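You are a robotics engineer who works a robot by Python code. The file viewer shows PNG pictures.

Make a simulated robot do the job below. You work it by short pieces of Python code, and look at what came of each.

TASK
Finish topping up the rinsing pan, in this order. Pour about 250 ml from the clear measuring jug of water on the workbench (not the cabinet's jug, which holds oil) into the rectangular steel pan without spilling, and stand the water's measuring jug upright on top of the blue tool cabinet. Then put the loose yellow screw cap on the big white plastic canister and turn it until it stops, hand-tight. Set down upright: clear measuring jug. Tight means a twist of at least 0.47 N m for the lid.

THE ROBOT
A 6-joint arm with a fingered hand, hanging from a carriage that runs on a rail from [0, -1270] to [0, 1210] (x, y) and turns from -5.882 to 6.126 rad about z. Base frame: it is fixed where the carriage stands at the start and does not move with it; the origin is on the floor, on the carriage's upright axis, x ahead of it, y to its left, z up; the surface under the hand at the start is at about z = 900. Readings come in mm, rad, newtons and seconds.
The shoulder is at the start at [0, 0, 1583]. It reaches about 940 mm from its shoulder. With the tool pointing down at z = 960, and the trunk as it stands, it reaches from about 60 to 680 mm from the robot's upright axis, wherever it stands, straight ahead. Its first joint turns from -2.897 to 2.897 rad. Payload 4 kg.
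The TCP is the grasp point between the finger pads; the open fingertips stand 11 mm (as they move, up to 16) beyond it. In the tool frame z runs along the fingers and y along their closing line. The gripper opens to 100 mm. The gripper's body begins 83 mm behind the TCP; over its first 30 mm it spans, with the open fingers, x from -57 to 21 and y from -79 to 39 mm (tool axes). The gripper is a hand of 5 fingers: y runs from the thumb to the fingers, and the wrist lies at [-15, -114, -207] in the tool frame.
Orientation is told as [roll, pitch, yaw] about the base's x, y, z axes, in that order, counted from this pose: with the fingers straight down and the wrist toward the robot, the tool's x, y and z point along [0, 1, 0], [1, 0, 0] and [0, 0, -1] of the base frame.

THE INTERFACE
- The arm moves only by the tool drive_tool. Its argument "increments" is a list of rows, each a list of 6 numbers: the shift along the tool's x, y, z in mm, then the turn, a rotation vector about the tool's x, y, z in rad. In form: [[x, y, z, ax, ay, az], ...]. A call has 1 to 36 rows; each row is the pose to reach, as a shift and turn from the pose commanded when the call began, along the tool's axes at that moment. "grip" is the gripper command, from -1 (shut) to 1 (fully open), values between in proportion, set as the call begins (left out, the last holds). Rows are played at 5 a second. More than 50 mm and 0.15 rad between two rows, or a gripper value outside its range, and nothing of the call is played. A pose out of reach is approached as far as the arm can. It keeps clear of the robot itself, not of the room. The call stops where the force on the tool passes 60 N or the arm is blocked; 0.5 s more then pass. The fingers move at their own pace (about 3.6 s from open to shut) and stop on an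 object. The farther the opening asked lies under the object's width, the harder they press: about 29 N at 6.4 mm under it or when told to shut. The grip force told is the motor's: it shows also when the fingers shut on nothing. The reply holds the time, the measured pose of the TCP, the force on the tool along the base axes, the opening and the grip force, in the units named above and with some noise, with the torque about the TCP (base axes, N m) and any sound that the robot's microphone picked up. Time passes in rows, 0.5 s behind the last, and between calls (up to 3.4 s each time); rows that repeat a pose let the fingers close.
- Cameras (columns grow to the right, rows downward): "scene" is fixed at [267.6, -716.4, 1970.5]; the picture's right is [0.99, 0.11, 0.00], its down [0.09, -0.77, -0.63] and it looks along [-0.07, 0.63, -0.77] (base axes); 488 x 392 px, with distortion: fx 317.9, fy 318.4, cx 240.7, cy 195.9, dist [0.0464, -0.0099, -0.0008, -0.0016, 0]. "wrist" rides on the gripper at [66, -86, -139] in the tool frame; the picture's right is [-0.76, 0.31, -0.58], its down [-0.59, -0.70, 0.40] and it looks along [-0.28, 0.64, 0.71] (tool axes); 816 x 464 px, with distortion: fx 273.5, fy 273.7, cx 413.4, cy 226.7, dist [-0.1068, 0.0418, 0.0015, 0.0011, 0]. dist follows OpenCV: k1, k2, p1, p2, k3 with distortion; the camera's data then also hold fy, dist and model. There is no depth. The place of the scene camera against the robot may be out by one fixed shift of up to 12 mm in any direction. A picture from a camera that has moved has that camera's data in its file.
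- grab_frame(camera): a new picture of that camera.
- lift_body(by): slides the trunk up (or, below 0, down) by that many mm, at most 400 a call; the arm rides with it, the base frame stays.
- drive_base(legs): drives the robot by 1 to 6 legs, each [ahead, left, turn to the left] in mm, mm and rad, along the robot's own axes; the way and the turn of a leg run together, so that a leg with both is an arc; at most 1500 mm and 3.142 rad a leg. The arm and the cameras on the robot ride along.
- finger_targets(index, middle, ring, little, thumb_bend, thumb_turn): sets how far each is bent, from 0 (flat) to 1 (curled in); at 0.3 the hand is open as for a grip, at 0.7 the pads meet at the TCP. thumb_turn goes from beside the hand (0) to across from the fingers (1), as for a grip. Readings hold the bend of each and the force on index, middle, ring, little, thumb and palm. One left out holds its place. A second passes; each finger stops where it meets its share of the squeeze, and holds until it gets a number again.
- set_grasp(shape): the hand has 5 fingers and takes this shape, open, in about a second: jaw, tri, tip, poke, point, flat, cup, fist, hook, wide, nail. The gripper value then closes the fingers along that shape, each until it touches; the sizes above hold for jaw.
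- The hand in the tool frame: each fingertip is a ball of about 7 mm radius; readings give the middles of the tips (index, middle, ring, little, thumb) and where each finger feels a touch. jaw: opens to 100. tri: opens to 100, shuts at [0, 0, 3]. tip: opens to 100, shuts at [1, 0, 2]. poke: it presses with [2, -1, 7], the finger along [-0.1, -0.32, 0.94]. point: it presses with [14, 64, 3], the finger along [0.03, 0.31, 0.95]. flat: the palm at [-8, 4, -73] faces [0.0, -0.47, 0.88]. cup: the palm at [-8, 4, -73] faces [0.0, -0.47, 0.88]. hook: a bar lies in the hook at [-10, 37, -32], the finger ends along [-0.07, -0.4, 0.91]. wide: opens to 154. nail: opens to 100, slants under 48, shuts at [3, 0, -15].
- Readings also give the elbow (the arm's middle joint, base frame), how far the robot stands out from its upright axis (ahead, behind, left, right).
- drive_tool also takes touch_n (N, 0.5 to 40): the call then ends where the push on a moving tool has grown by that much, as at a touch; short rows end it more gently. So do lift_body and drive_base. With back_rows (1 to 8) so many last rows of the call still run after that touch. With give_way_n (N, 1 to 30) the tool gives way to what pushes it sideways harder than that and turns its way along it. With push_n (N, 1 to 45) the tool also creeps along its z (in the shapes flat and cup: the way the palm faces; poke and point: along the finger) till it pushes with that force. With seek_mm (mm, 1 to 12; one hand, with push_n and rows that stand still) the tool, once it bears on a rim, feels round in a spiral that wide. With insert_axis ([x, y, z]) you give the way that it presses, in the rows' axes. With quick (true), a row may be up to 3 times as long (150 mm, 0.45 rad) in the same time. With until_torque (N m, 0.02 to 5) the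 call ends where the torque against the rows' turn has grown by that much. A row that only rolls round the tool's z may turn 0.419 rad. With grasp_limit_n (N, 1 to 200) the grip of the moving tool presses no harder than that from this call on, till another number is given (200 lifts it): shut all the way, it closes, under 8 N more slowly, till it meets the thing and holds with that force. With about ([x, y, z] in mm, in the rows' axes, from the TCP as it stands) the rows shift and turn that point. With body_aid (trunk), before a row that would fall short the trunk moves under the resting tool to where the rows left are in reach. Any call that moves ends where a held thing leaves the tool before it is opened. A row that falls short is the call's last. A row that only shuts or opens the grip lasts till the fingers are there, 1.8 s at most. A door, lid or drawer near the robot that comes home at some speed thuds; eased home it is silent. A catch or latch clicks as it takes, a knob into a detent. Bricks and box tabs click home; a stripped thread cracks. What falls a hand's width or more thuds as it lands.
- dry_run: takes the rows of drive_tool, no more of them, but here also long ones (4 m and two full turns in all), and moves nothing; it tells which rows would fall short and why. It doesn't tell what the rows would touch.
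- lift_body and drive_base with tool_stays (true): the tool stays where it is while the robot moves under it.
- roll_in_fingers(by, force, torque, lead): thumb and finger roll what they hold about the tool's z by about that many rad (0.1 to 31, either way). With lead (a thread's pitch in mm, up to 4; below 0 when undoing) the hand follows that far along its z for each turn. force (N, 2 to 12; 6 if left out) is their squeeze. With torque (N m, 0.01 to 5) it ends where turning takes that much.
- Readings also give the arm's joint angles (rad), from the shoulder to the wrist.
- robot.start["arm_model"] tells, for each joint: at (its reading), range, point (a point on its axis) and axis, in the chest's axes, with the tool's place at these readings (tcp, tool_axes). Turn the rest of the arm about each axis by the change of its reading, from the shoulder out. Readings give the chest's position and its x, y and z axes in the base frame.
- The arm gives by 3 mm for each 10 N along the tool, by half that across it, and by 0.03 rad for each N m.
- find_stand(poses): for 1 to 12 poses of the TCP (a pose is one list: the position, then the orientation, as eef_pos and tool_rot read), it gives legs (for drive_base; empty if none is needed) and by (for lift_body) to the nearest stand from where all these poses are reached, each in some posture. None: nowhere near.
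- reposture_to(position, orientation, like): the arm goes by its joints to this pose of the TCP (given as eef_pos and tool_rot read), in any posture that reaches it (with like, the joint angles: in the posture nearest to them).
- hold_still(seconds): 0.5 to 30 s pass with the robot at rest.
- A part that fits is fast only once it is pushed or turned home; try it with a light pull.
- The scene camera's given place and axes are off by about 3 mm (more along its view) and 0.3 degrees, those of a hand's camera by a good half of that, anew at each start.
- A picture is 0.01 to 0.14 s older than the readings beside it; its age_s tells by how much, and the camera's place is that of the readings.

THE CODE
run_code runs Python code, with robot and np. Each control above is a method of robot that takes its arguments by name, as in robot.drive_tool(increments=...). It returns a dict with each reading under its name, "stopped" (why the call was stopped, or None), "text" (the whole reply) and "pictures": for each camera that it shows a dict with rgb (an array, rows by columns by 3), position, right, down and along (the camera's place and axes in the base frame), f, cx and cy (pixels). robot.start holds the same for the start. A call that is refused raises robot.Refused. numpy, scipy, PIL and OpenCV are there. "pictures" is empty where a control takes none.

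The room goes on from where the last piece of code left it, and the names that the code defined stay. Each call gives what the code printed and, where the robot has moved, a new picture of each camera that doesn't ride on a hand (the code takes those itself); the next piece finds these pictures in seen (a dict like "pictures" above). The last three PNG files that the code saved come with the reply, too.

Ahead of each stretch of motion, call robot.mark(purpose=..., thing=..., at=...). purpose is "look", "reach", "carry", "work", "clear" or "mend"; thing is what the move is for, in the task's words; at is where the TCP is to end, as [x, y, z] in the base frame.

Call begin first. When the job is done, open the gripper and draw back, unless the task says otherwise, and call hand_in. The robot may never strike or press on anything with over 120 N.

Request:
begin()

```text
The code runs in /workdir/runs/start0.
t: 0.0
eef_pos: [381.2, -289.1, 982.0]
tool_rot: [0.001, -0.001, 0.0]
force: [-0.2, 0.9, 0.1]
torque: [0.01, 0.02, -0.02]
width: 99.9
gripper_force: 0.0
shape: jaw
bend: [0.3, 0.3, 0.3, 0.3, 0.3, 0.98]
finger forces: [0.1, 0.0, 0.0, 0.1, 0.0, 0.0]
fingertips: [[6.1, 54.5, -0.3], [-10.8, 57.2, 3.7], [-28.8, 56.9, -0.1], [-43.6, 53.1, -20.7], [0.2, -58.7, 3.1]]
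joint angles: [1.016, 0.195, 0.0, 1.374, -1.014, -0.925, -0.002]
elbow: [55.5, -94.9, 1227.9]
trunk travel left (down, up): [-536.0, 64.0]
robot x, y, heading: [-0.8, 4.3, -0.006]
stands out: [452.0, 98.0, 98.0, 352.0]
chest position: [0.6, -0.4, 1584.2]
chest axes: [[1.0, 0.0, 0.0], [0.0, 1.0, 0.0], [0.0, 0.0, 1.0]]
at 0 s; pictures: scene
```

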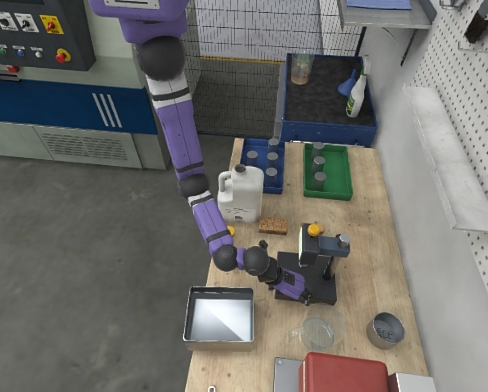

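```python
import cv2, json
from PIL import Image
s=robot.start
for k,v in s.items():
    if k not in('pictures',): print(k, v)
def save(p,name,scale=1,crop=None):
    im=p['rgb']
    if crop: im=im[crop[1]:crop[3],crop[0]:crop[2]]
    im=cv2.resize(im,None,fx=scale,fy=scale,interpolation=cv2.INTER_CUBIC)
    Image.fromarray(im).save(name)
r=robot.grab_frame(camera='scene'); sc0=r['pictures']['scene']
print({k:v for k,v in sc0.items() if k!='rgb'})
r=robot.grab_frame(camera='wrist'); w0=r['pictures']['wrist']
print({k:v for k,v in w0.items() if k!='rgb'})
save(sc0,'a.png',3); save(w0,'b.png',2)
```

```text
stopped None
text t: 0.0
eef_pos: [381.2, -289.1, 982.0]
tool_rot: [0.001, -0.001, 0.0]
force: [-0.2, 0.9, 0.1]
torque: [0.01, 0.02, -0.02]
width: 99.9
gripper_force: 0.0
shape: jaw
bend: [0.3, 0.3, 0.3, 0.3, 0.3, 0.98]
finger forces: [0.1, 0.0, 0.0, 0.1, 0.0, 0.0]
fingertips: [[6.1, 54.5, -0.3], [-10.8, 57.2, 3.7], [-28.8, 56.9, -0.1], [-43.6, 53.1, -20.7], [0.2, -58.7, 3.1]]
joint angles: [1.016, 0.195, 0.0, 1.374, -1.014, -0.925, -0.002]
elbow: [55.5, -94.9, 1227.9]
trunk travel left (down, up): [-536.0, 64.0]
robot x, y, heading: [-0.8, 4.3, -0.006]
stands out: [452.0, 98.0, 98.0, 352.0]
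chest position: [0.6, -0.4, 1584.2]
chest axes: [[1.0, 0.0, 0.0], [0.0, 1.0, 0.0], [0.0, 0.0, 1.0]]
t 0.0
eef_pos [381.2, -289.1, 982.0]
tool_rot [0.001, -0.001, 0.0]
force [-0.2, 0.9, 0.1]
torque [0.01, 0.02, -0.02]
width 99.9
gripper_force 0.0
shape jaw
bend [0.3, 0.3, 0.3, 0.3, 0.3, 0.98]
finger forces [0.1, 0.0, 0.0, 0.1, 0.0, 0.0]
fingertips [[6.1, 54.5, -0.3], [-10.8, 57.2, 3.7], [-28.8, 56.9, -0.1], [-43.6, 53.1, -20.7], [0.2, -58.7, 3.1]]
joint angles [1.016, 0.195, 0.0, 1.374, -1.014, -0.925, -0.002]
elbow [55.5, -94.9, 1227.9]
trunk travel left (down, up) [-536.0, 64.0]
robot x, y, heading [-0.8, 4.3, -0.006]
stands out [452.0, 98.0, 98.0, 352.0]
chest position [0.6, -0.4, 1584.2]
chest axes [[1.0, 0.0, 0.0], [0.0, 1.0, 0.0], [0.0, 0.0, 1.0]]
arm_model {'at': [1.01578, 0.19548, 0.0, 1.37392, -1.01404, -0.92433, -0.00209], 'range': [[-2.86234, 2.86234], [-1.15192, 2.16421], [0.0, 0.0], [0.03491, 2.56563], [-1.46608, 1.46608], [-2.00713, 2.00713], [-3.00197, 3.00197]], 'point': [[0.0, 0.0, 102.8], [0.0, 0.0, 0.0], [11.4, -18.4, -109.2], [57.4, -92.5, -356.8], [188.9, -304.7, -394.6], [267.1, -304.8, -394.7], [309.2, -304.8, -450.6]], 'axis': [[0.0, 0.0, -1.0], [-0.8498, -0.527, 0.0], [0.0, 0.0, 0.0], [-0.8498, -0.527, 0.0], [-0.0007, 0.0012, -1.0], [-0.0017, -1.0, -0.0012], [0.6018, -0.0001, -0.7986]], 'slides': [False, False, False, False, False, False, False], 'tcp': [381.3, -289.8, -601.6], 'tool_axes': [[0.0, 1.0, -0.0001], [1.0, 0.0, 0.0], [0.0, -0.0001, -1.0]]}
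{'position': array([ 267.6, -716.4, 1970.5]), 'right': array([0.9934, 0.1149, 0.    ]), 'down': array([ 0.089, -0.769, -0.633]), 'along': array([-0.0727,  0.6288, -0.7742]), 'f': 317.9, 'cx': 240.7, 'cy': 195.9, 'fy': 318.4, 'dist': array([ 0.0464, -0.0099, -0.0008, -0.0016,  0.    ]), 'model': 'radial', 'age_s': 0.015}
{'position': array([ 296.9, -225.4, 1120.6]), 'right': array([ 0.3067, -0.7572,  0.5767]), 'down': array([-0.7025, -0.5889, -0.3996]), 'along': array([ 0.6423, -0.2826, -0.7124]), 'f': 273.5, 'cx': 413.4, 'cy': 226.7, 'fy': 273.7, 'dist': array([-0.1068,  0.0418,  0.0015,  0.0011,  0.    ]), 'model': 'radial', 'age_s': 0.025}
at 0 s; pictures: a.png, b.png
```

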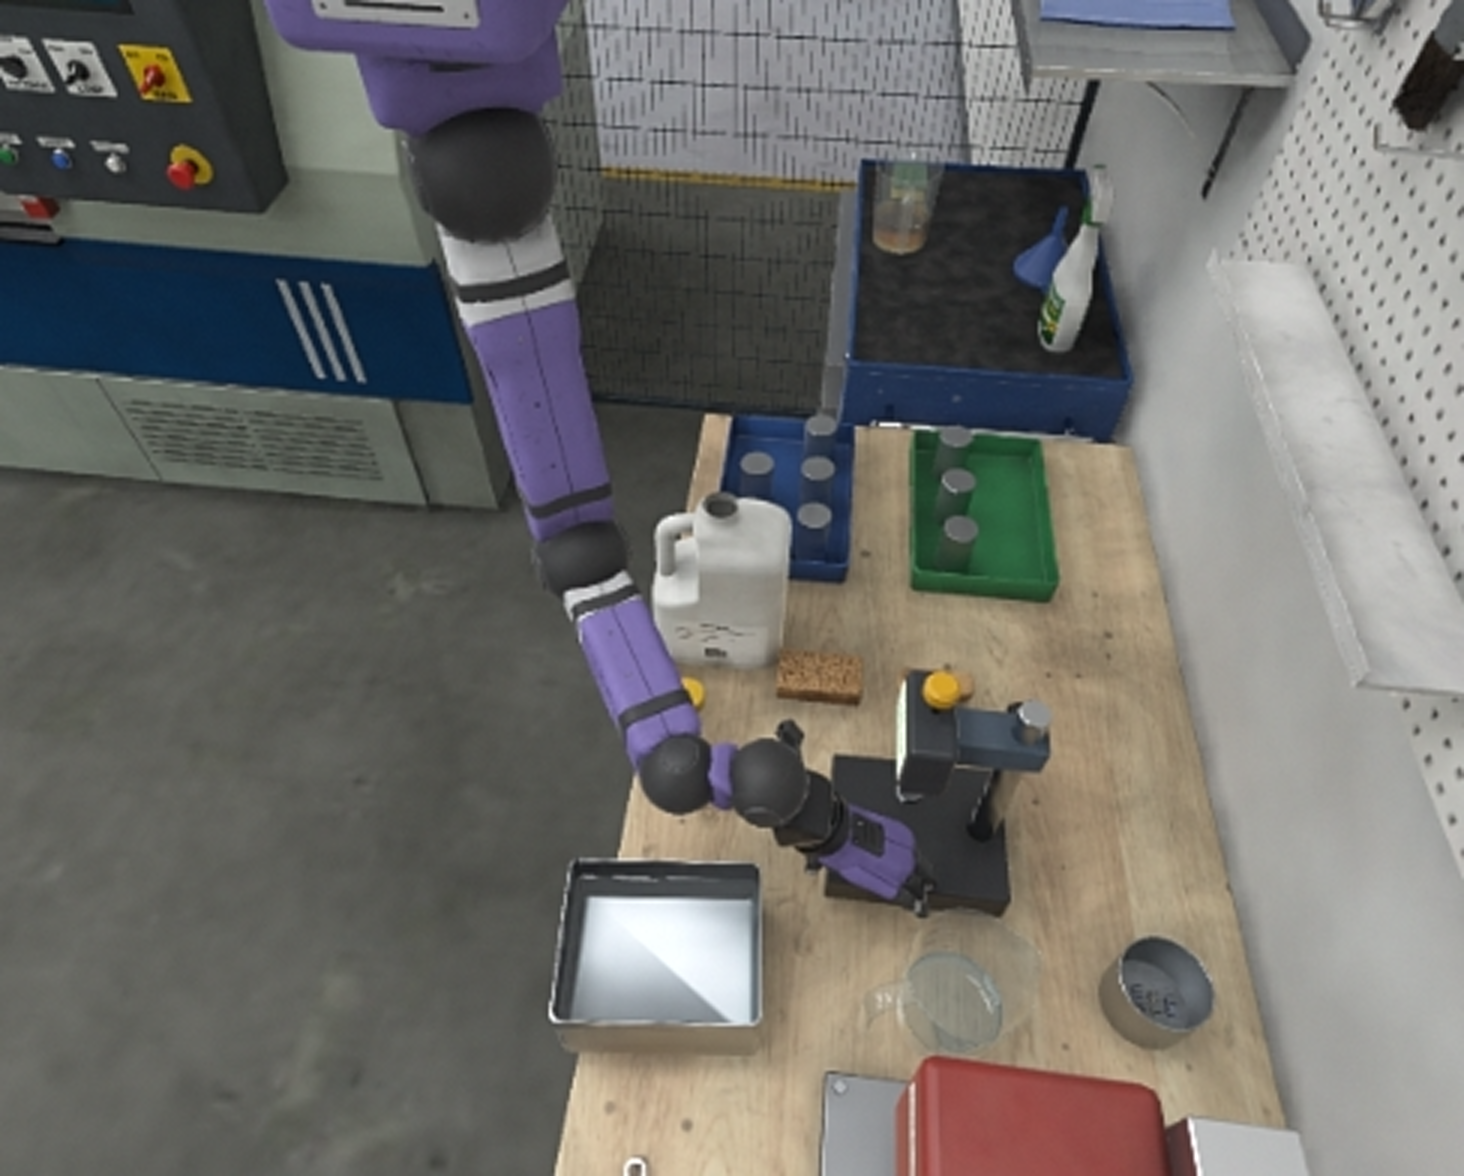

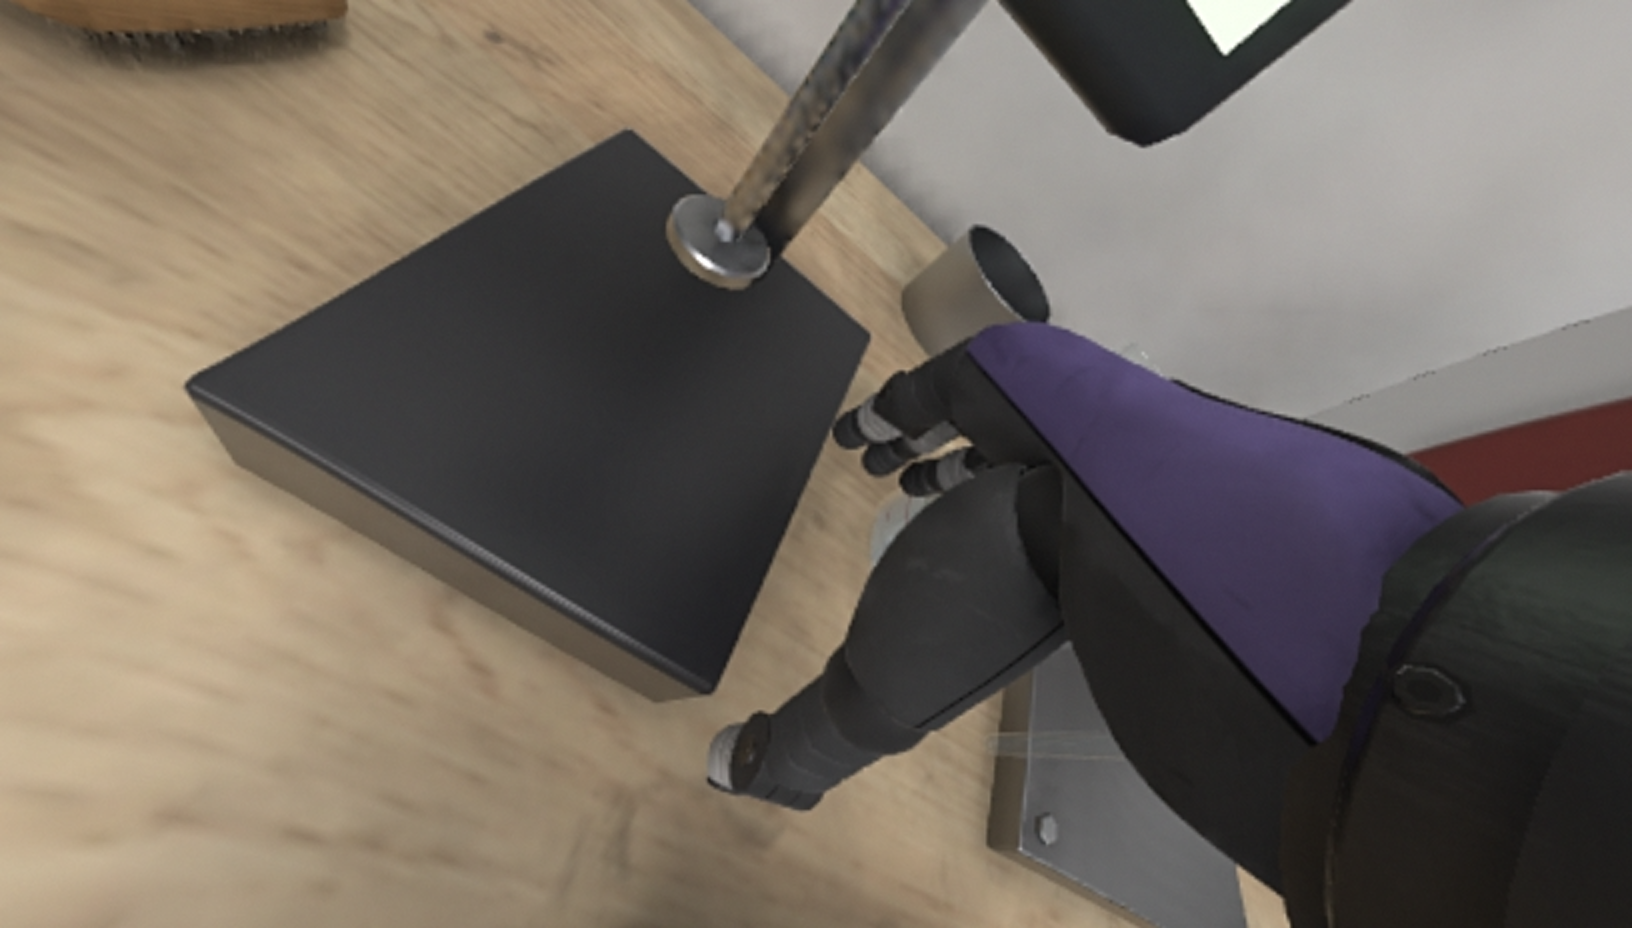

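```python
from scipy.spatial.transform import Rotation as Rot
def avg(cam,n=8):
    ps=[robot.grab_frame(camera=cam)['pictures'][cam] for _ in range(n)]
    p=dict(ps[-1]); p['rgb']=np.clip(np.mean([q['rgb'].astype(float) for q in ps],0),0,255).round().astype(np.uint8)
    p['f32']=np.mean([q['rgb'].astype(float) for q in ps],0)
    for k in ('position','right','down','along'): p[k]=np.mean([q[k] for q in ps],0)
    return p
def Kmat(p): return np.array([[p['f'],0,p['cx']],[0,p['fy'],p['cy']],[0,0,1.]])
def Rcam(p):
    M=np.array([p['right'],p['down'],p['along']]); u,_,vt=np.linalg.svd(M); return u@vt
def ray(p,u,v):
    xy=cv2.undistortPointsIter(np.array([[[u,v]]],float),Kmat(p),np.array(p['dist'],float),None,None,(3,50,1e-8))[0,0]
    d=Rcam(p).T@np.array([xy[0],xy[1],1.]); return np.array(p['position'],float),d/np.linalg.norm(d)
def onz(p,u,v,z):
    o,d=ray(p,u,v); return o+d*(z-o[2])/d[2]
def proj(p,P):
    P=np.atleast_2d(np.array(P,float)); c=(P-p['position'])@Rcam(p).T
    uv,_=cv2.projectPoints(c,np.zeros(3),np.zeros(3),Kmat(p),np.array(p['dist'],float)); return uv[:,0]
def tri(obs):
    A=np.zeros((3,3));b=np.zeros(3)
    rs=[ray(*o) for o in obs]
    for o,d in rs:
        M=np.eye(3)-np.outer(d,d);A+=M;b+=M@o
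    X=np.linalg.solve(A,b)
    return X,[np.linalg.norm(np.cross(X-o,d)) for o,d in rs]
def zoom(p,name,crop,scale,curves=(),gain=None,grid=10):
    x0,y0,x1,y1=crop
    im=p.get('f32',p['rgb'].astype(float))[y0:y1,x0:x1].astype(np.float32)
    if gain:
        m=im.mean((0,1)); im=(im-m)*gain+128
    im=np.clip(cv2.resize(im,None,fx=scale,fy=scale,interpolation=cv2.INTER_CUBIC),0,255).astype(np.uint8).copy()
    f=lambda u,v:(int(round((u-x0+.5)*scale-.5)),int(round((v-y0+.5)*scale-.5)))
    if grid:
        for u in range((x0//grid+1)*grid,x1,grid):
            a=f(u,y0); cv2.line(im,(a[0],0),(a[0],8),(255,0,0),1); cv2.putText(im,str(u),(a[0]-12,20),0,.4,(255,0,0),1)
        for v in range((y0//grid+1)*grid,y1,grid):
            a=f(x0,v); cv2.line(im,(0,a[1]),(8,a[1]),(255,0,0),1); cv2.putText(im,str(v),(10,a[1]+4),0,.4,(255,0,0),1)
    for c in curves:
        for u,v in proj(p,c): 
            if abs(u)<3000 and abs(v)<3000: cv2.circle(im,f(u,v),1,(255,0,0),-1)
    Image.fromarray(im).save(name)
sc0=avg('scene',16); w0=avg('wrist',8)
zoom(sc0,'a.png',(275,290,365,365),14,gain=2.5)
zoom(sc0,'b.png',(270,35,390,155),9)
zoom(sc0,'c.png',(200,150,300,250),10)
print(robot.grab_frame(camera='scene').keys())
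```

```text
dict_keys(['stopped', 'text', 'taken', 'pictures'])
at 0 s; pictures: a.png, b.png, c.png
```

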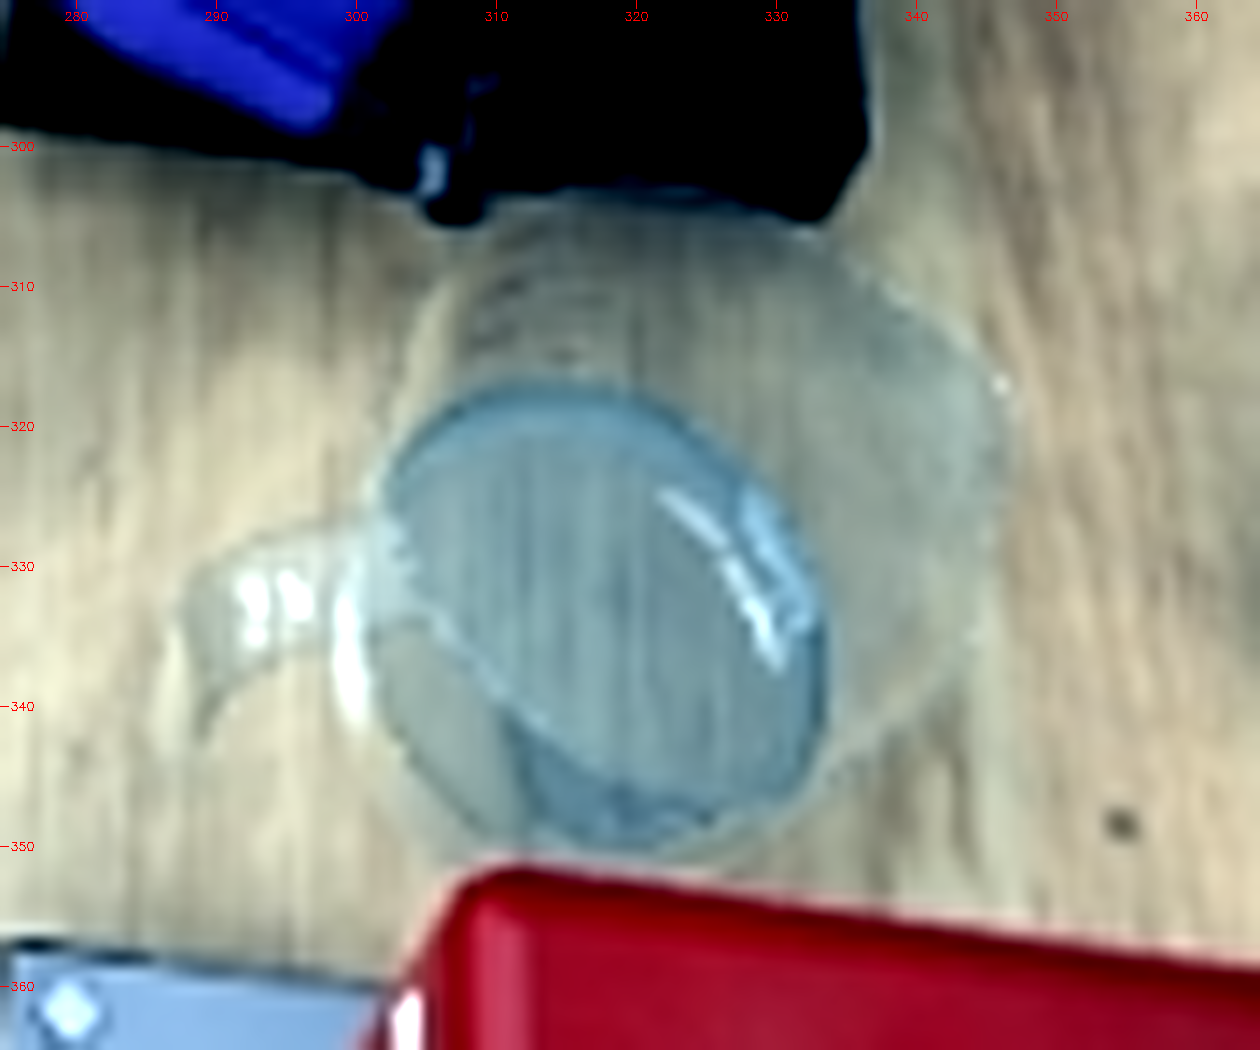

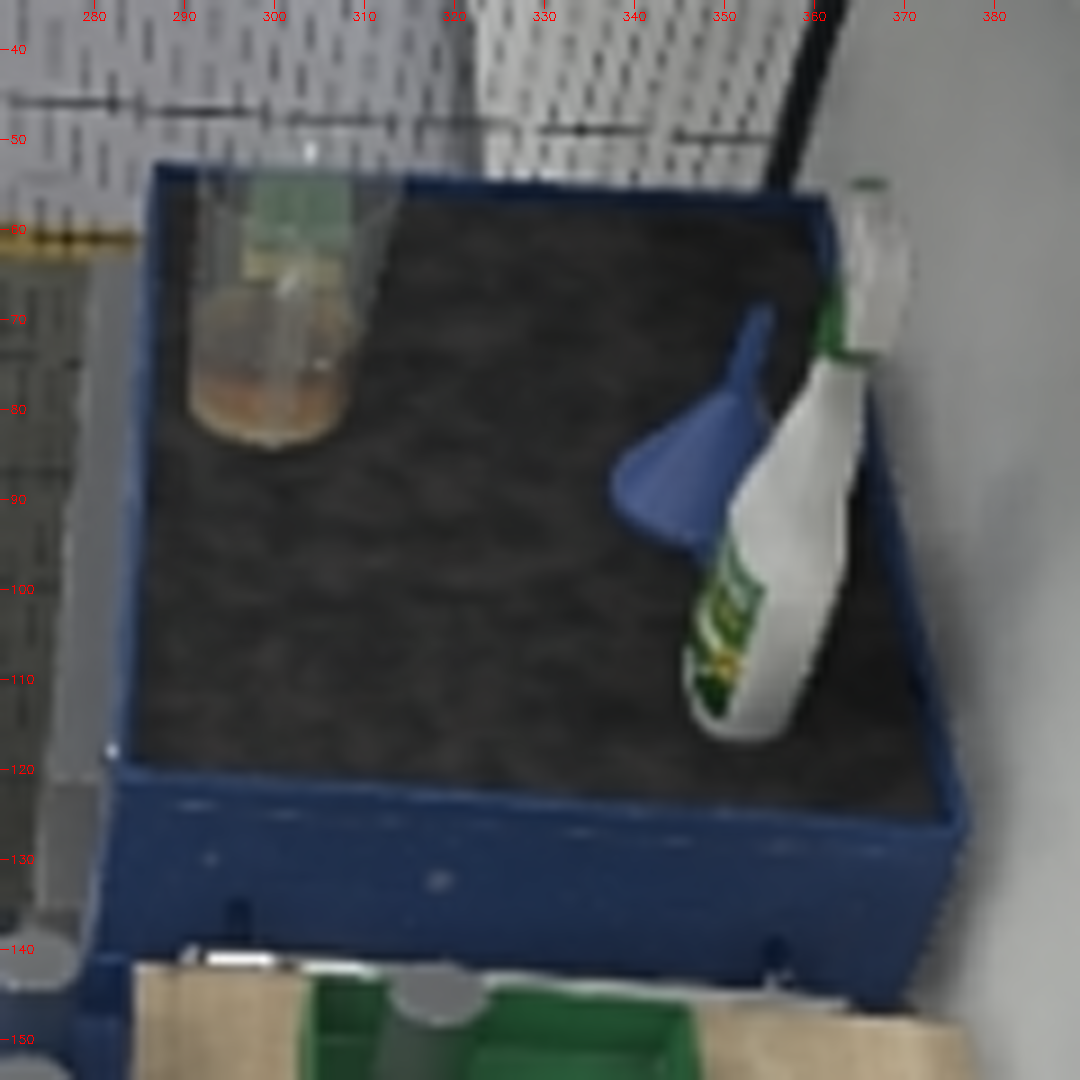

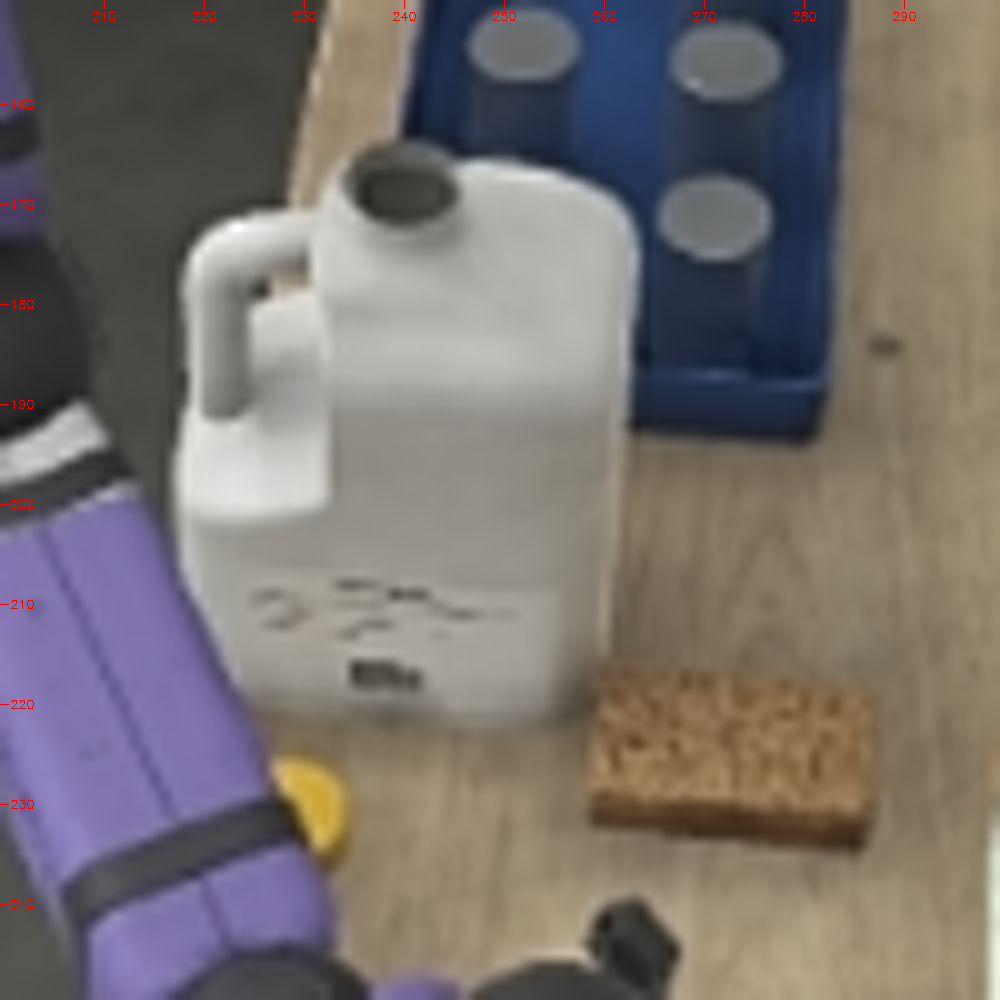

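```python
zoom(sc0,'a.png',(255,210,365,320),10)
zoom(sc0,'b.png',(175,275,275,365),11)
zoom(w0,'c.png',(400,100,640,460),3,gain=1.6,grid=20)
print(tri([(sc0,277.5,252,),(w0,93.5,193)]))
print(tri([(sc0,336.5,300,),(w0,434,167)]))
print(tri([(sc0,274.5,357,),(w0,510,424)]))
print(tri([(sc0,279.6,361.8,),(w0,523.5,414)]))
```

```text
(array([ 332.21656647, -150.39645114,  981.61327249]), [np.float64(0.10439688313610283), np.float64(0.10439688313612355)])
(array([ 531.47331092, -286.44080452,  953.61305657]), [np.float64(0.877975230203795), np.float64(0.8779752302036967)])
(array([ 346.01948932, -470.91168711,  926.0180315 ]), [np.float64(4.93888281342022), np.float64(4.938882813420301)])
(array([ 359.90303341, -483.07204695,  930.95907257]), [np.float64(3.7114888923209826), np.float64(3.71148889232111)])
at 0 s; pictures: a.png, b.png, c.png
```

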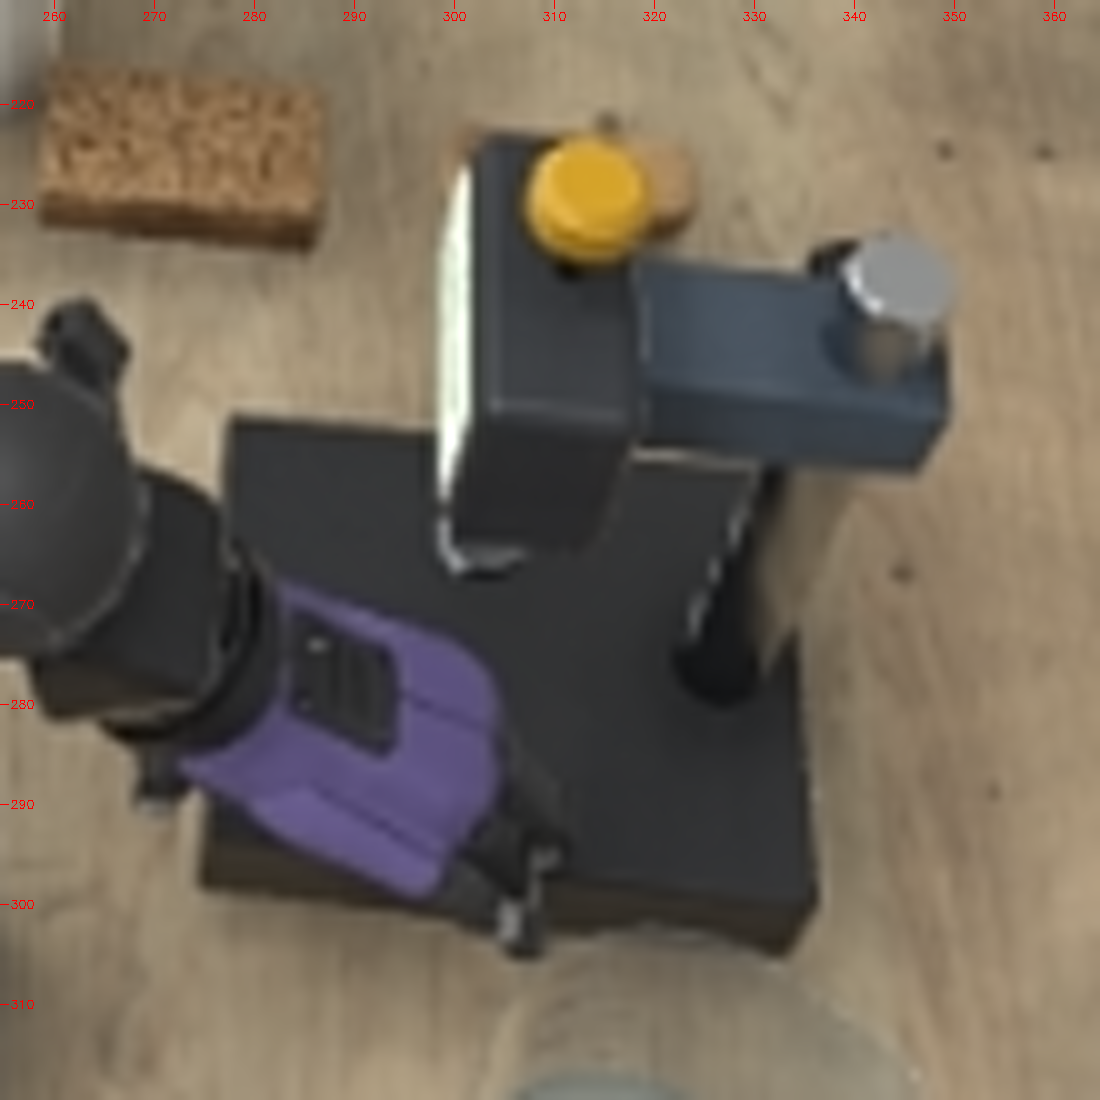

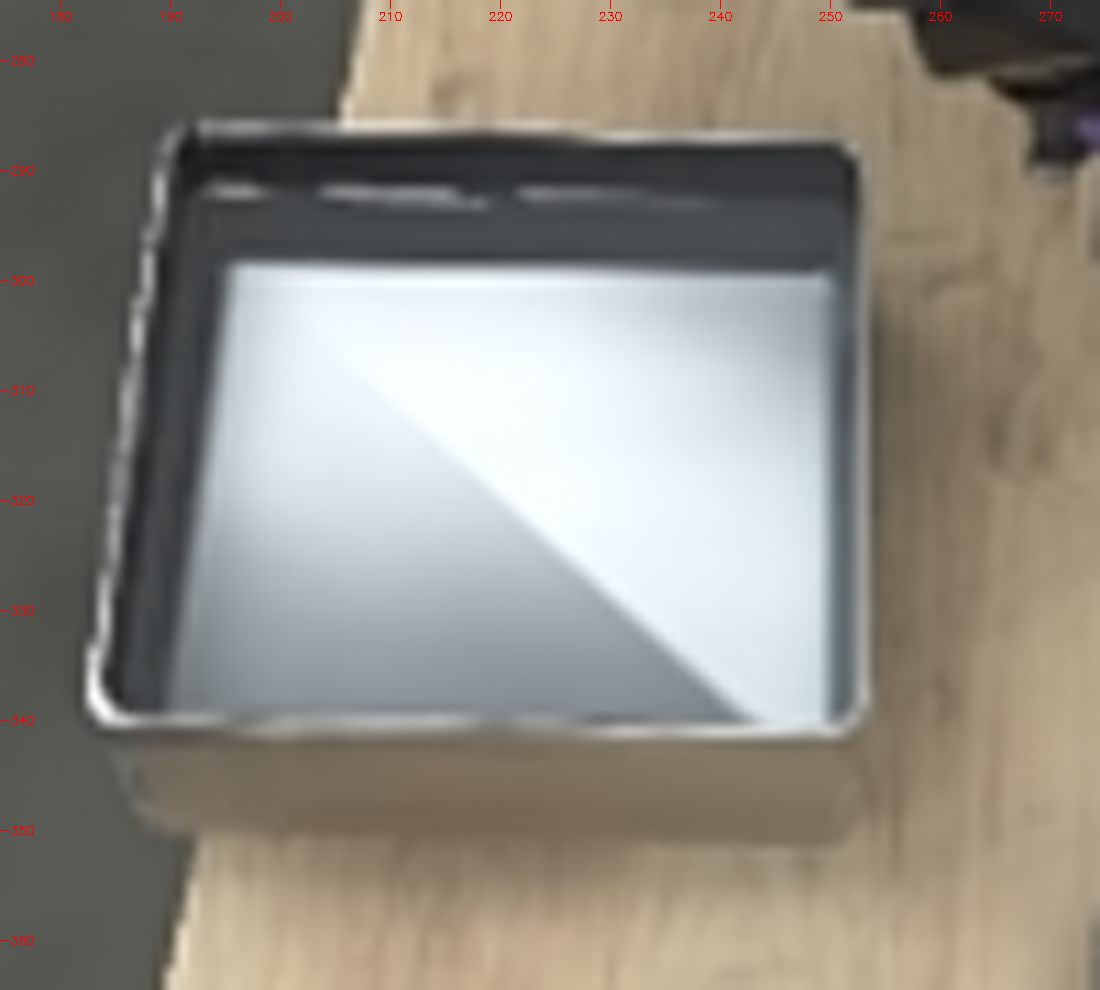

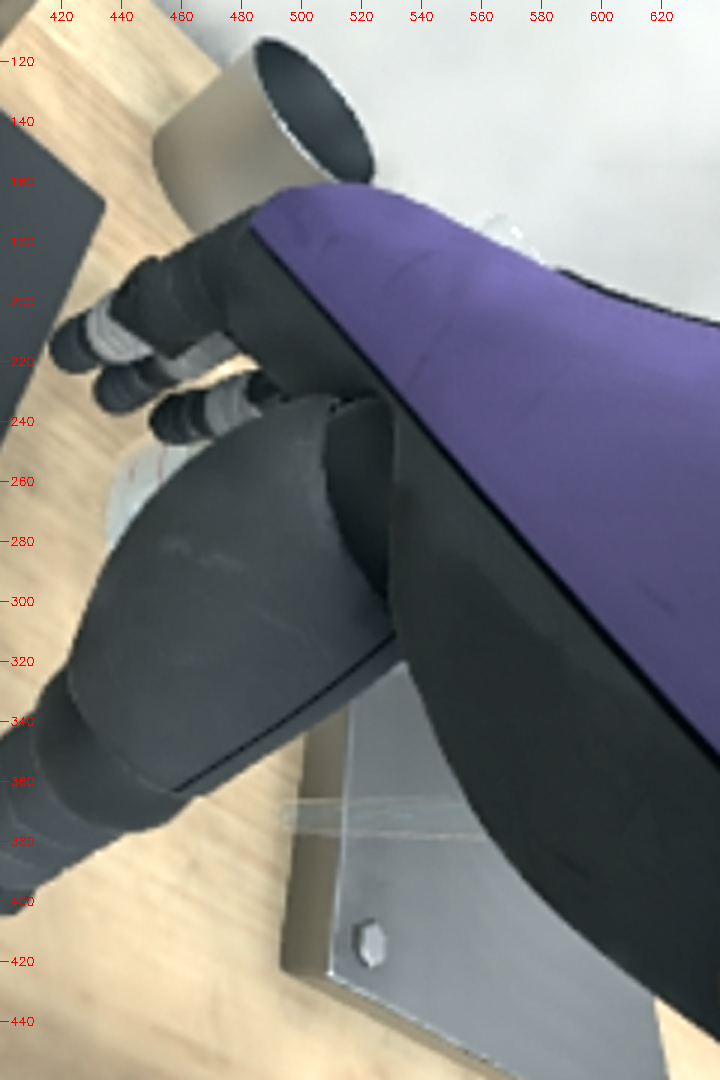

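```python
np.set_printoptions(precision=1,suppress=True,linewidth=160)
def above(p,u,v,xy):
    o,d=ray(p,u,v); t=np.dot(np.array(xy)-o[:2],d[:2])/np.dot(d[:2],d[:2]); return o+t*d
for b,t in [((120,231),(93.5,193)),((329,350.5),(356,346)),((493.5,422.5),(510,424))]:
    B=onz(w0,*b,900); print('w',B,above(w0,*t,B[:2]))
for t in [(93.5,193),(356,346),(434,167),(314,64.5)]: print(onz(w0,*t,950))
print('scene')
for t in [(277.7,251.3),(275,292),(336.3,299.5)]: print(onz(sc0,*t,950))
for t in [(274.5,298.2),(333.2,305.3)]: print(onz(sc0,*t,900))
print('plate',onz(sc0,274.5,357,925),onz(w0,510,424,925))
print('bench edge',onz(sc0,185,391,900),onz(sc0,206,285,900),onz(sc0,234.5,137.5,900),onz(sc0,377,148,900),onz(sc0,427,370,900))
print('pan bottom',[onz(sc0,*t,902) for t in [(195,298.3),(250,299.3),(188,349.5),(251.5,351.3)]])
for z in (980,1000,1020): print('pan rim',z,[onz(sc0,*t,z) for t in [(190,285.8),(253,287.3),(182.3,339.8),(253.5,341.3)]])
print('jug bottom',[onz(sc0,*t,903) for t in [(301,333),(330,333),(315,317),(315,345)]])
for z in (1020,1040,1060,1080): print('jug rim',z,[onz(sc0,*t,z) for t in [(303,328),(347,318),(322,302.5),(322,348),(288,334)]])
print(tri([(sc0,347,318),(w0,567,172)]))
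print('fingertips', proj(sc0,[[381.2+54.5,-289.1+6.1,982.3],[381.2+53.1,-289.1-43.6,1002.7],[381.2-58.7,-289,979]]))
print('fingertips w', proj(w0,[[381.2+54.5,-289.1+6.1,982.3],[381.2+57.2,-289.1-10.8,978.3],[381.2+56.9,-289.1-28.8,982.1],[381.2-58.7,-289,979]]))
print('cap',onz(sc0,229.5,230,915))
print('canister',[onz(sc0,*t,900) for t in [(222,221),(258,222)]])
zoom(sc0,'a.png',(275,290,365,365),14,gain=1.5)
zoom(sc0,'b.png',(260,330,440,392),8)
zoom(w0,'c.png',(420,230,480,300),14,gain=1.5)
```

```text
w [ 341.1 -132.4  900. ] [ 340.7 -132.2  948.2]
w [ 341.3 -289.8  900. ] [ 341.3 -289.8  949.6]
w [ 352.  -478.3  900. ] [ 352.6 -478.1  920.3]
[ 340.3 -133.2  950. ]
[ 341.2 -289.7  950. ]
[ 537.6 -287.2  950. ]
[ 537.1 -132.1  950. ]
scene
[ 334.9 -129.5  950. ]
[ 332.1 -282.7  950. ]
[ 531.4 -284.1  950. ]
[ 334.6 -283.6  900. ]
[ 532.4 -284.4  900. ]
plate [ 341.2 -471.5  925. ] [ 351.3 -472.2  925. ]
bench edge [  91.9 -582.   900. ] [  92.2 -263.8  900. ] [ 91.5 531.4 900. ] [798.2 531.4 900. ] [ 792.2 -444.2  900. ]
pan bottom [array([  64. , -315.6,  902. ]), array([ 251.4, -297.9,  902. ]), array([  76.3, -475.3,  902. ]), array([ 271.7, -458.5,  902. ])]
pan rim 980 [array([  54.1, -306.1,  980. ]), array([ 258.5, -288. ,  980. ]), array([  67.9, -469.4,  980. ]), array([ 274.7, -450.3,  980. ])]
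pan rim 1000 [array([  58.4, -314.4, 1000. ]), array([ 258.7, -296.7, 1000. ]), array([  72. , -474.4, 1000. ]), array([ 274.5, -455.7, 1000. ])]
pan rim 1020 [array([  62.7, -322.6, 1020. ]), array([ 258.8, -305.3, 1020. ]), array([  76. , -479.3, 1020. ]), array([ 274.4, -461.1, 1020. ])]
jug bottom [array([ 423.5, -387.4,  903. ]), array([ 515. , -376.2,  903. ]), array([ 469.5, -331.8,  903. ]), array([ 466.3, -417.6,  903. ])]
jug rim 1020 [array([ 412.2, -409.2, 1020. ]), array([ 539.8, -365.5, 1020. ]), array([ 469.9, -328.3, 1020. ]), array([ 463.4, -455.7, 1020. ]), array([ 369.8, -430.5, 1020. ])]
jug rim 1040 [array([ 409.1, -415.6, 1040. ]), array([ 534. , -372.9, 1040. ]), array([ 465.6, -336.5, 1040. ]), array([ 459.3, -461.2, 1040. ]), array([ 367.7, -436.5, 1040. ])]
jug rim 1060 [array([ 406.1, -422.1, 1060. ]), array([ 528.3, -380.3, 1060. ]), array([ 461.4, -344.6, 1060. ]), array([ 455.1, -466.7, 1060. ]), array([ 365.5, -442.6, 1060. ])]
jug rim 1080 [array([ 403. , -428.6, 1080. ]), array([ 522.6, -387.6, 1080. ]), array([ 457.1, -352.8, 1080. ]), array([ 451. , -472.2, 1080. ]), array([ 363.4, -448.6, 1080. ])]
(array([ 533.1, -374.1, 1047.5]), [np.float64(1.8115579170758749), np.float64(1.811557917075865)])
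fingertips [[308.2 291.7]
 [309.1 304.7]
 [272.7 289.9]]
fingertips w [[422.  215.6]
 [436.1 228.4]
 [455.8 240.2]
 [363.3 375.9]]
cap [144.6 -36.4 915. ]
canister [array([106.4,  13. , 900. ]), array([252.9,  24.9, 900. ])]
at 0 s; pictures: a.png, b.png, c.png
```

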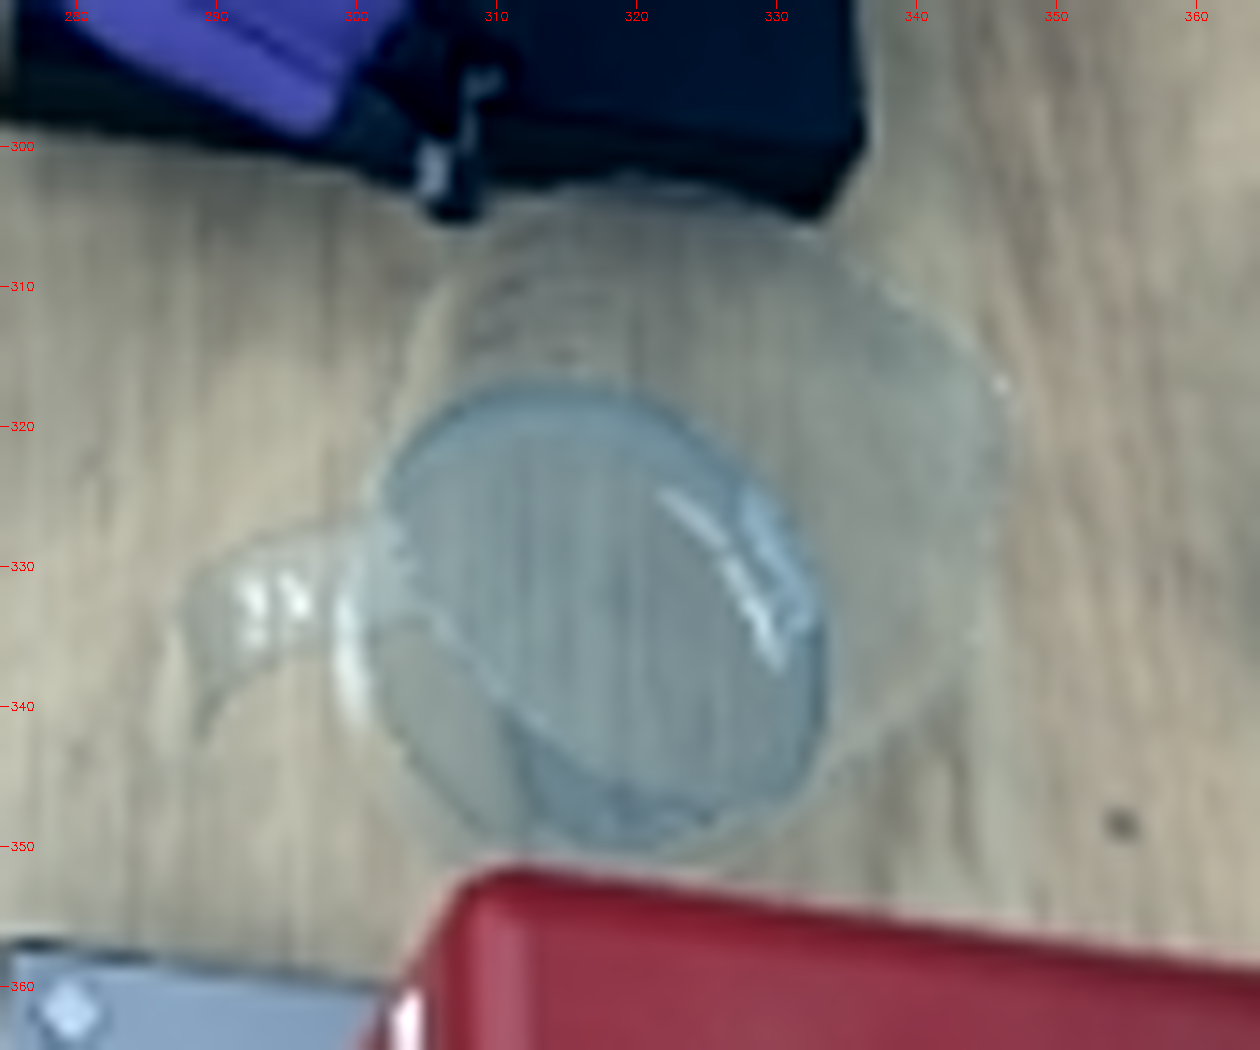

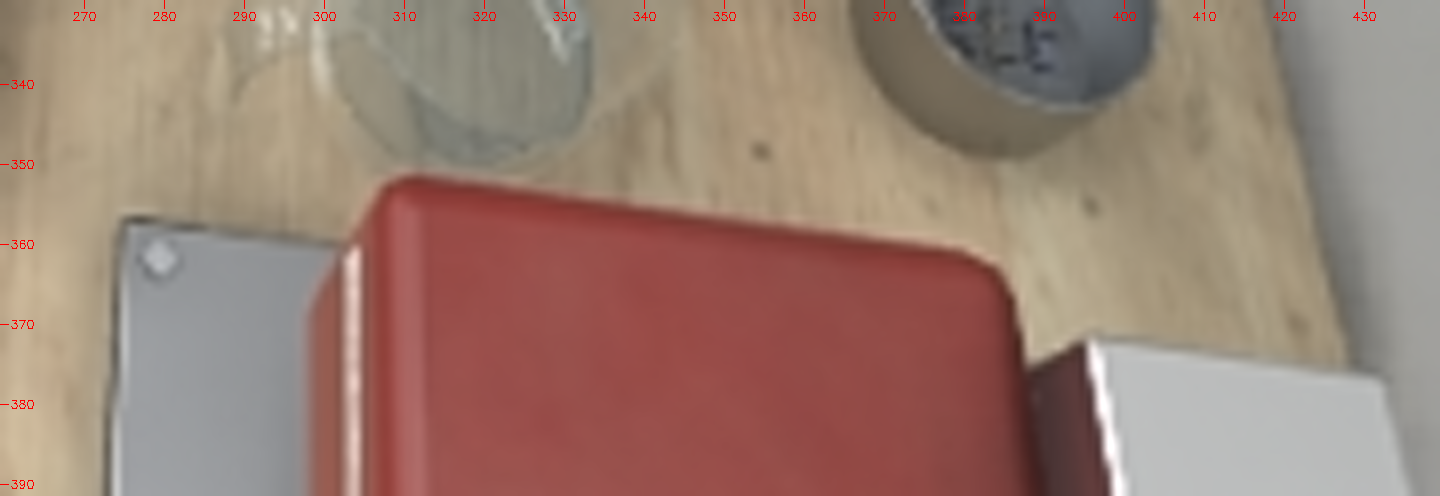

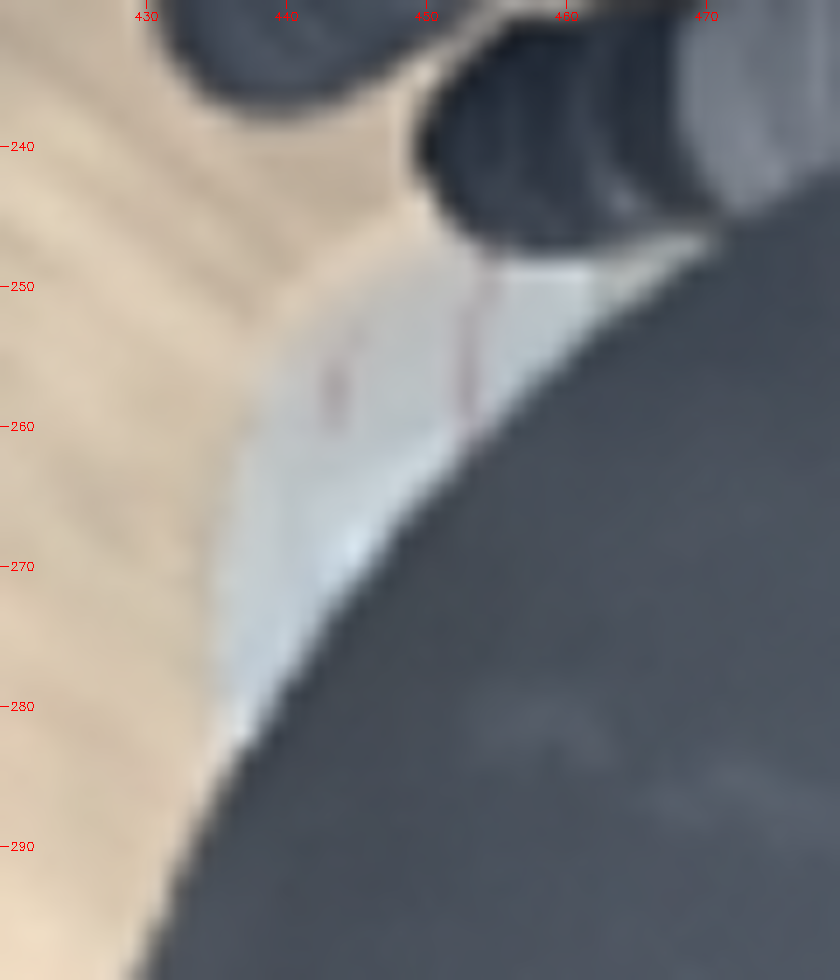

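```python
OFF=np.array([7.,-5.,0.])
def fix(p):
    p=dict(p); p['position']=np.array([267.6,-716.4,1970.5])+OFF; return p
sc0=fix(sc0)
print('head corner',tri([(sc0,299.5,263.5),(w0,572,72)]))
print('head back corner',tri([(sc0,313,264.5),(w0,555,65)]))
print('wheel',tri([(sc0,326.5,276),(w0,360,119)]))
def ony(p,u,v,y):
    o,d=ray(p,u,v); return o+d*(y-o[1])/d[1]
def onx(p,u,v,x):
    o,d=ray(p,u,v); return o+d*(x-o[0])/d[0]
print('col top',ony(sc0,344.5,237.5,-211),'knob',ony(sc0,313.7,228,-211))
for y in (-240,-245,-250): print([ony(sc0,*t,y) for t in [(299.5,263.5),(313,264.5),(302.5,250.3),(318.5,251.3)]],ony(w0,572,72,y))
for y in (-490,-500,-510,-520,-530): print('red',y,ony(sc0,309,351.5,y),ony(sc0,384,361,y),ony(w0,707,227,y),ony(w0,815,199,y))
print('handle',[ (onx(w0,494,372,x),onx(w0,556,372,x)) for x in (370,375,380)])
print('handle sc',onz(sc0,288,343,950),onz(sc0,288,334,1030))
def circ(c,r,z,n=90):
    a=np.linspace(0,2*np.pi,n,endpoint=False); return np.c_[c[0]+r*np.cos(a),c[1]+r*np.sin(a),np.full(n,z)]
from scipy.optimize import least_squares
def fitc(P):
    r=least_squares(lambda q:np.hypot(P[:,0]-q[0],P[:,1]-q[1])-q[2],[P[:,0].mean(),P[:,1].mean(),50]); return r.x,np.abs(r.fun).max()
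Z=lambda x,y:(275+(x+.5)/14-.5,290+(y+.5)/14-.5)
wat=[Z(*t) for t in [(385,490),(440,415),(540,380),(660,395),(760,470),(815,580),(828,690),(790,795),(720,838),(630,853),(500,830),(420,770),(372,680)]]
rim=[Z(*t) for t in [(640,172),(540,190),(450,270),(400,380),(385,480),(430,610),(510,700),(600,770),(720,810),(860,755),(950,680),(760,200),(840,250)]]
bot=[Z(*t) for t in [(335,640),(345,730),(400,820),(450,860)]]
for z in (930,940,950): print('wat',z,fitc(np.array([onz(sc0,*t,z) for t in wat])))
for z in (1030,1040,1050,1060): print('rim',z,fitc(np.array([onz(sc0,*t,z) for t in rim])))
print('bot w',[onz(w0,*t,900) for t in [(435,280),(434.5,270),(436,261),(440,253)]],[onz(sc0,*t,900) for t in bot])
print(fitc(np.array([onz(w0,*t,900) for t in [(435,280),(434.5,270),(436,261),(440,253)]]+[onz(sc0,*t,900) for t in bot])))
zoom(w0,'a.png',(460,0,700,110),6,grid=20)
zoom(w0,'b.png',(540,150,610,200),16,gain=2)
```

```text
head corner (array([ 397.8, -258.5, 1110.3]), [np.float64(1.4511647943177082), np.float64(1.4511647943176782)])
head back corner (array([ 436.7, -259.4, 1105.7]), [np.float64(2.9905914693959037), np.float64(2.990591469396011)])
wheel (array([ 514.1, -203.5,  948.9]), [np.float64(5.848844762117795), np.float64(5.848844762117794)])
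col top [ 510.9 -211.  1198.2] knob [ 419.5 -211.  1230.3]
[array([ 402.6, -240. , 1072.9]), array([ 443.4, -240. , 1075.7]), array([ 399.8, -240. , 1153.8]), array([ 445. , -240. , 1157.4])] [ 343.3 -240.  1116.2]
[array([ 401.3, -245. , 1082.3]), array([ 441.7, -245. , 1085. ]), array([ 398.5, -245. , 1162.3]), array([ 443.2, -245. , 1165.9])] [ 359.2 -245.  1114.7]
[array([ 399.9, -250. , 1091.6]), array([ 439.9, -250. , 1094.3]), array([ 397.2, -250. , 1170.8]), array([ 441.4, -250. , 1174.3])] [ 375.1 -250.  1113.2]
red -490 [ 424.3 -490.  1081.7] [ 607.7 -490.  1087.2] [ 525.6 -490.  1109. ] [ 526.7 -490.  1159. ]
red -500 [ 417.8 -500.  1120.1] [ 593.3 -500.  1125.3] [ 534.3 -500.  1108.6] [ 535.3 -500.  1160.4]
red -510 [ 411.3 -510.  1158.5] [ 578.9 -510.  1163.5] [ 542.9 -510.  1108.1] [ 544.  -510.  1161.9]
red -520 [ 404.9 -520.  1196.9] [ 564.5 -520.  1201.7] [ 551.6 -520.  1107.7] [ 552.7 -520.  1163.3]
red -530 [ 398.4 -530.  1235.4] [ 550.1 -530.  1239.9] [ 560.2 -530.  1107.3] [ 561.4 -530.  1164.8]
handle [(array([ 370. , -399.9,  962.8]), array([ 370. , -403.8, 1012.6])), (array([ 375. , -411.8,  952. ]), array([ 375. , -416. , 1005.2])), (array([ 380. , -423.7,  941.2]), array([ 380. , -428.3,  997.8]))]
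handle sc [ 384.8 -439.9  950. ] [ 375.7 -438.5 1030. ]
wat 930 (array([ 475.2, -395.5,   51.2]), np.float64(2.5598716441023512))
wat 940 (array([ 473.3, -398.6,   50.7]), np.float64(2.535269321344714))
wat 950 (array([ 471.4, -401.8,   50.2]), np.float64(2.510666997878843))
rim 1030 (array([ 475.9, -397.6,   60.8]), np.float64(2.311230580809962))
rim 1040 (array([ 473.8, -401. ,   60.2]), np.float64(2.286656092984245))
rim 1050 (array([ 471.7, -404.5,   59.5]), np.float64(2.2620816046044183))
rim 1060 (array([ 469.5, -407.9,   58.9]), np.float64(2.2375071165460128))
bot w [array([ 453.6, -360.9,  900. ]), array([ 464.2, -356.5,  900. ]), array([ 475.7, -354.7,  900. ]), array([ 488.9, -356.5,  900. ])] [array([ 422.8, -399.2,  900. ]), array([ 425. , -418.1,  900. ]), array([ 437. , -435.2,  900. ]), array([ 447.8, -442. ,  900. ])]
(array([ 471.4, -402.5,   47.5]), np.float64(2.3024152348202094))
at 0 s; pictures: a.png, b.png
```

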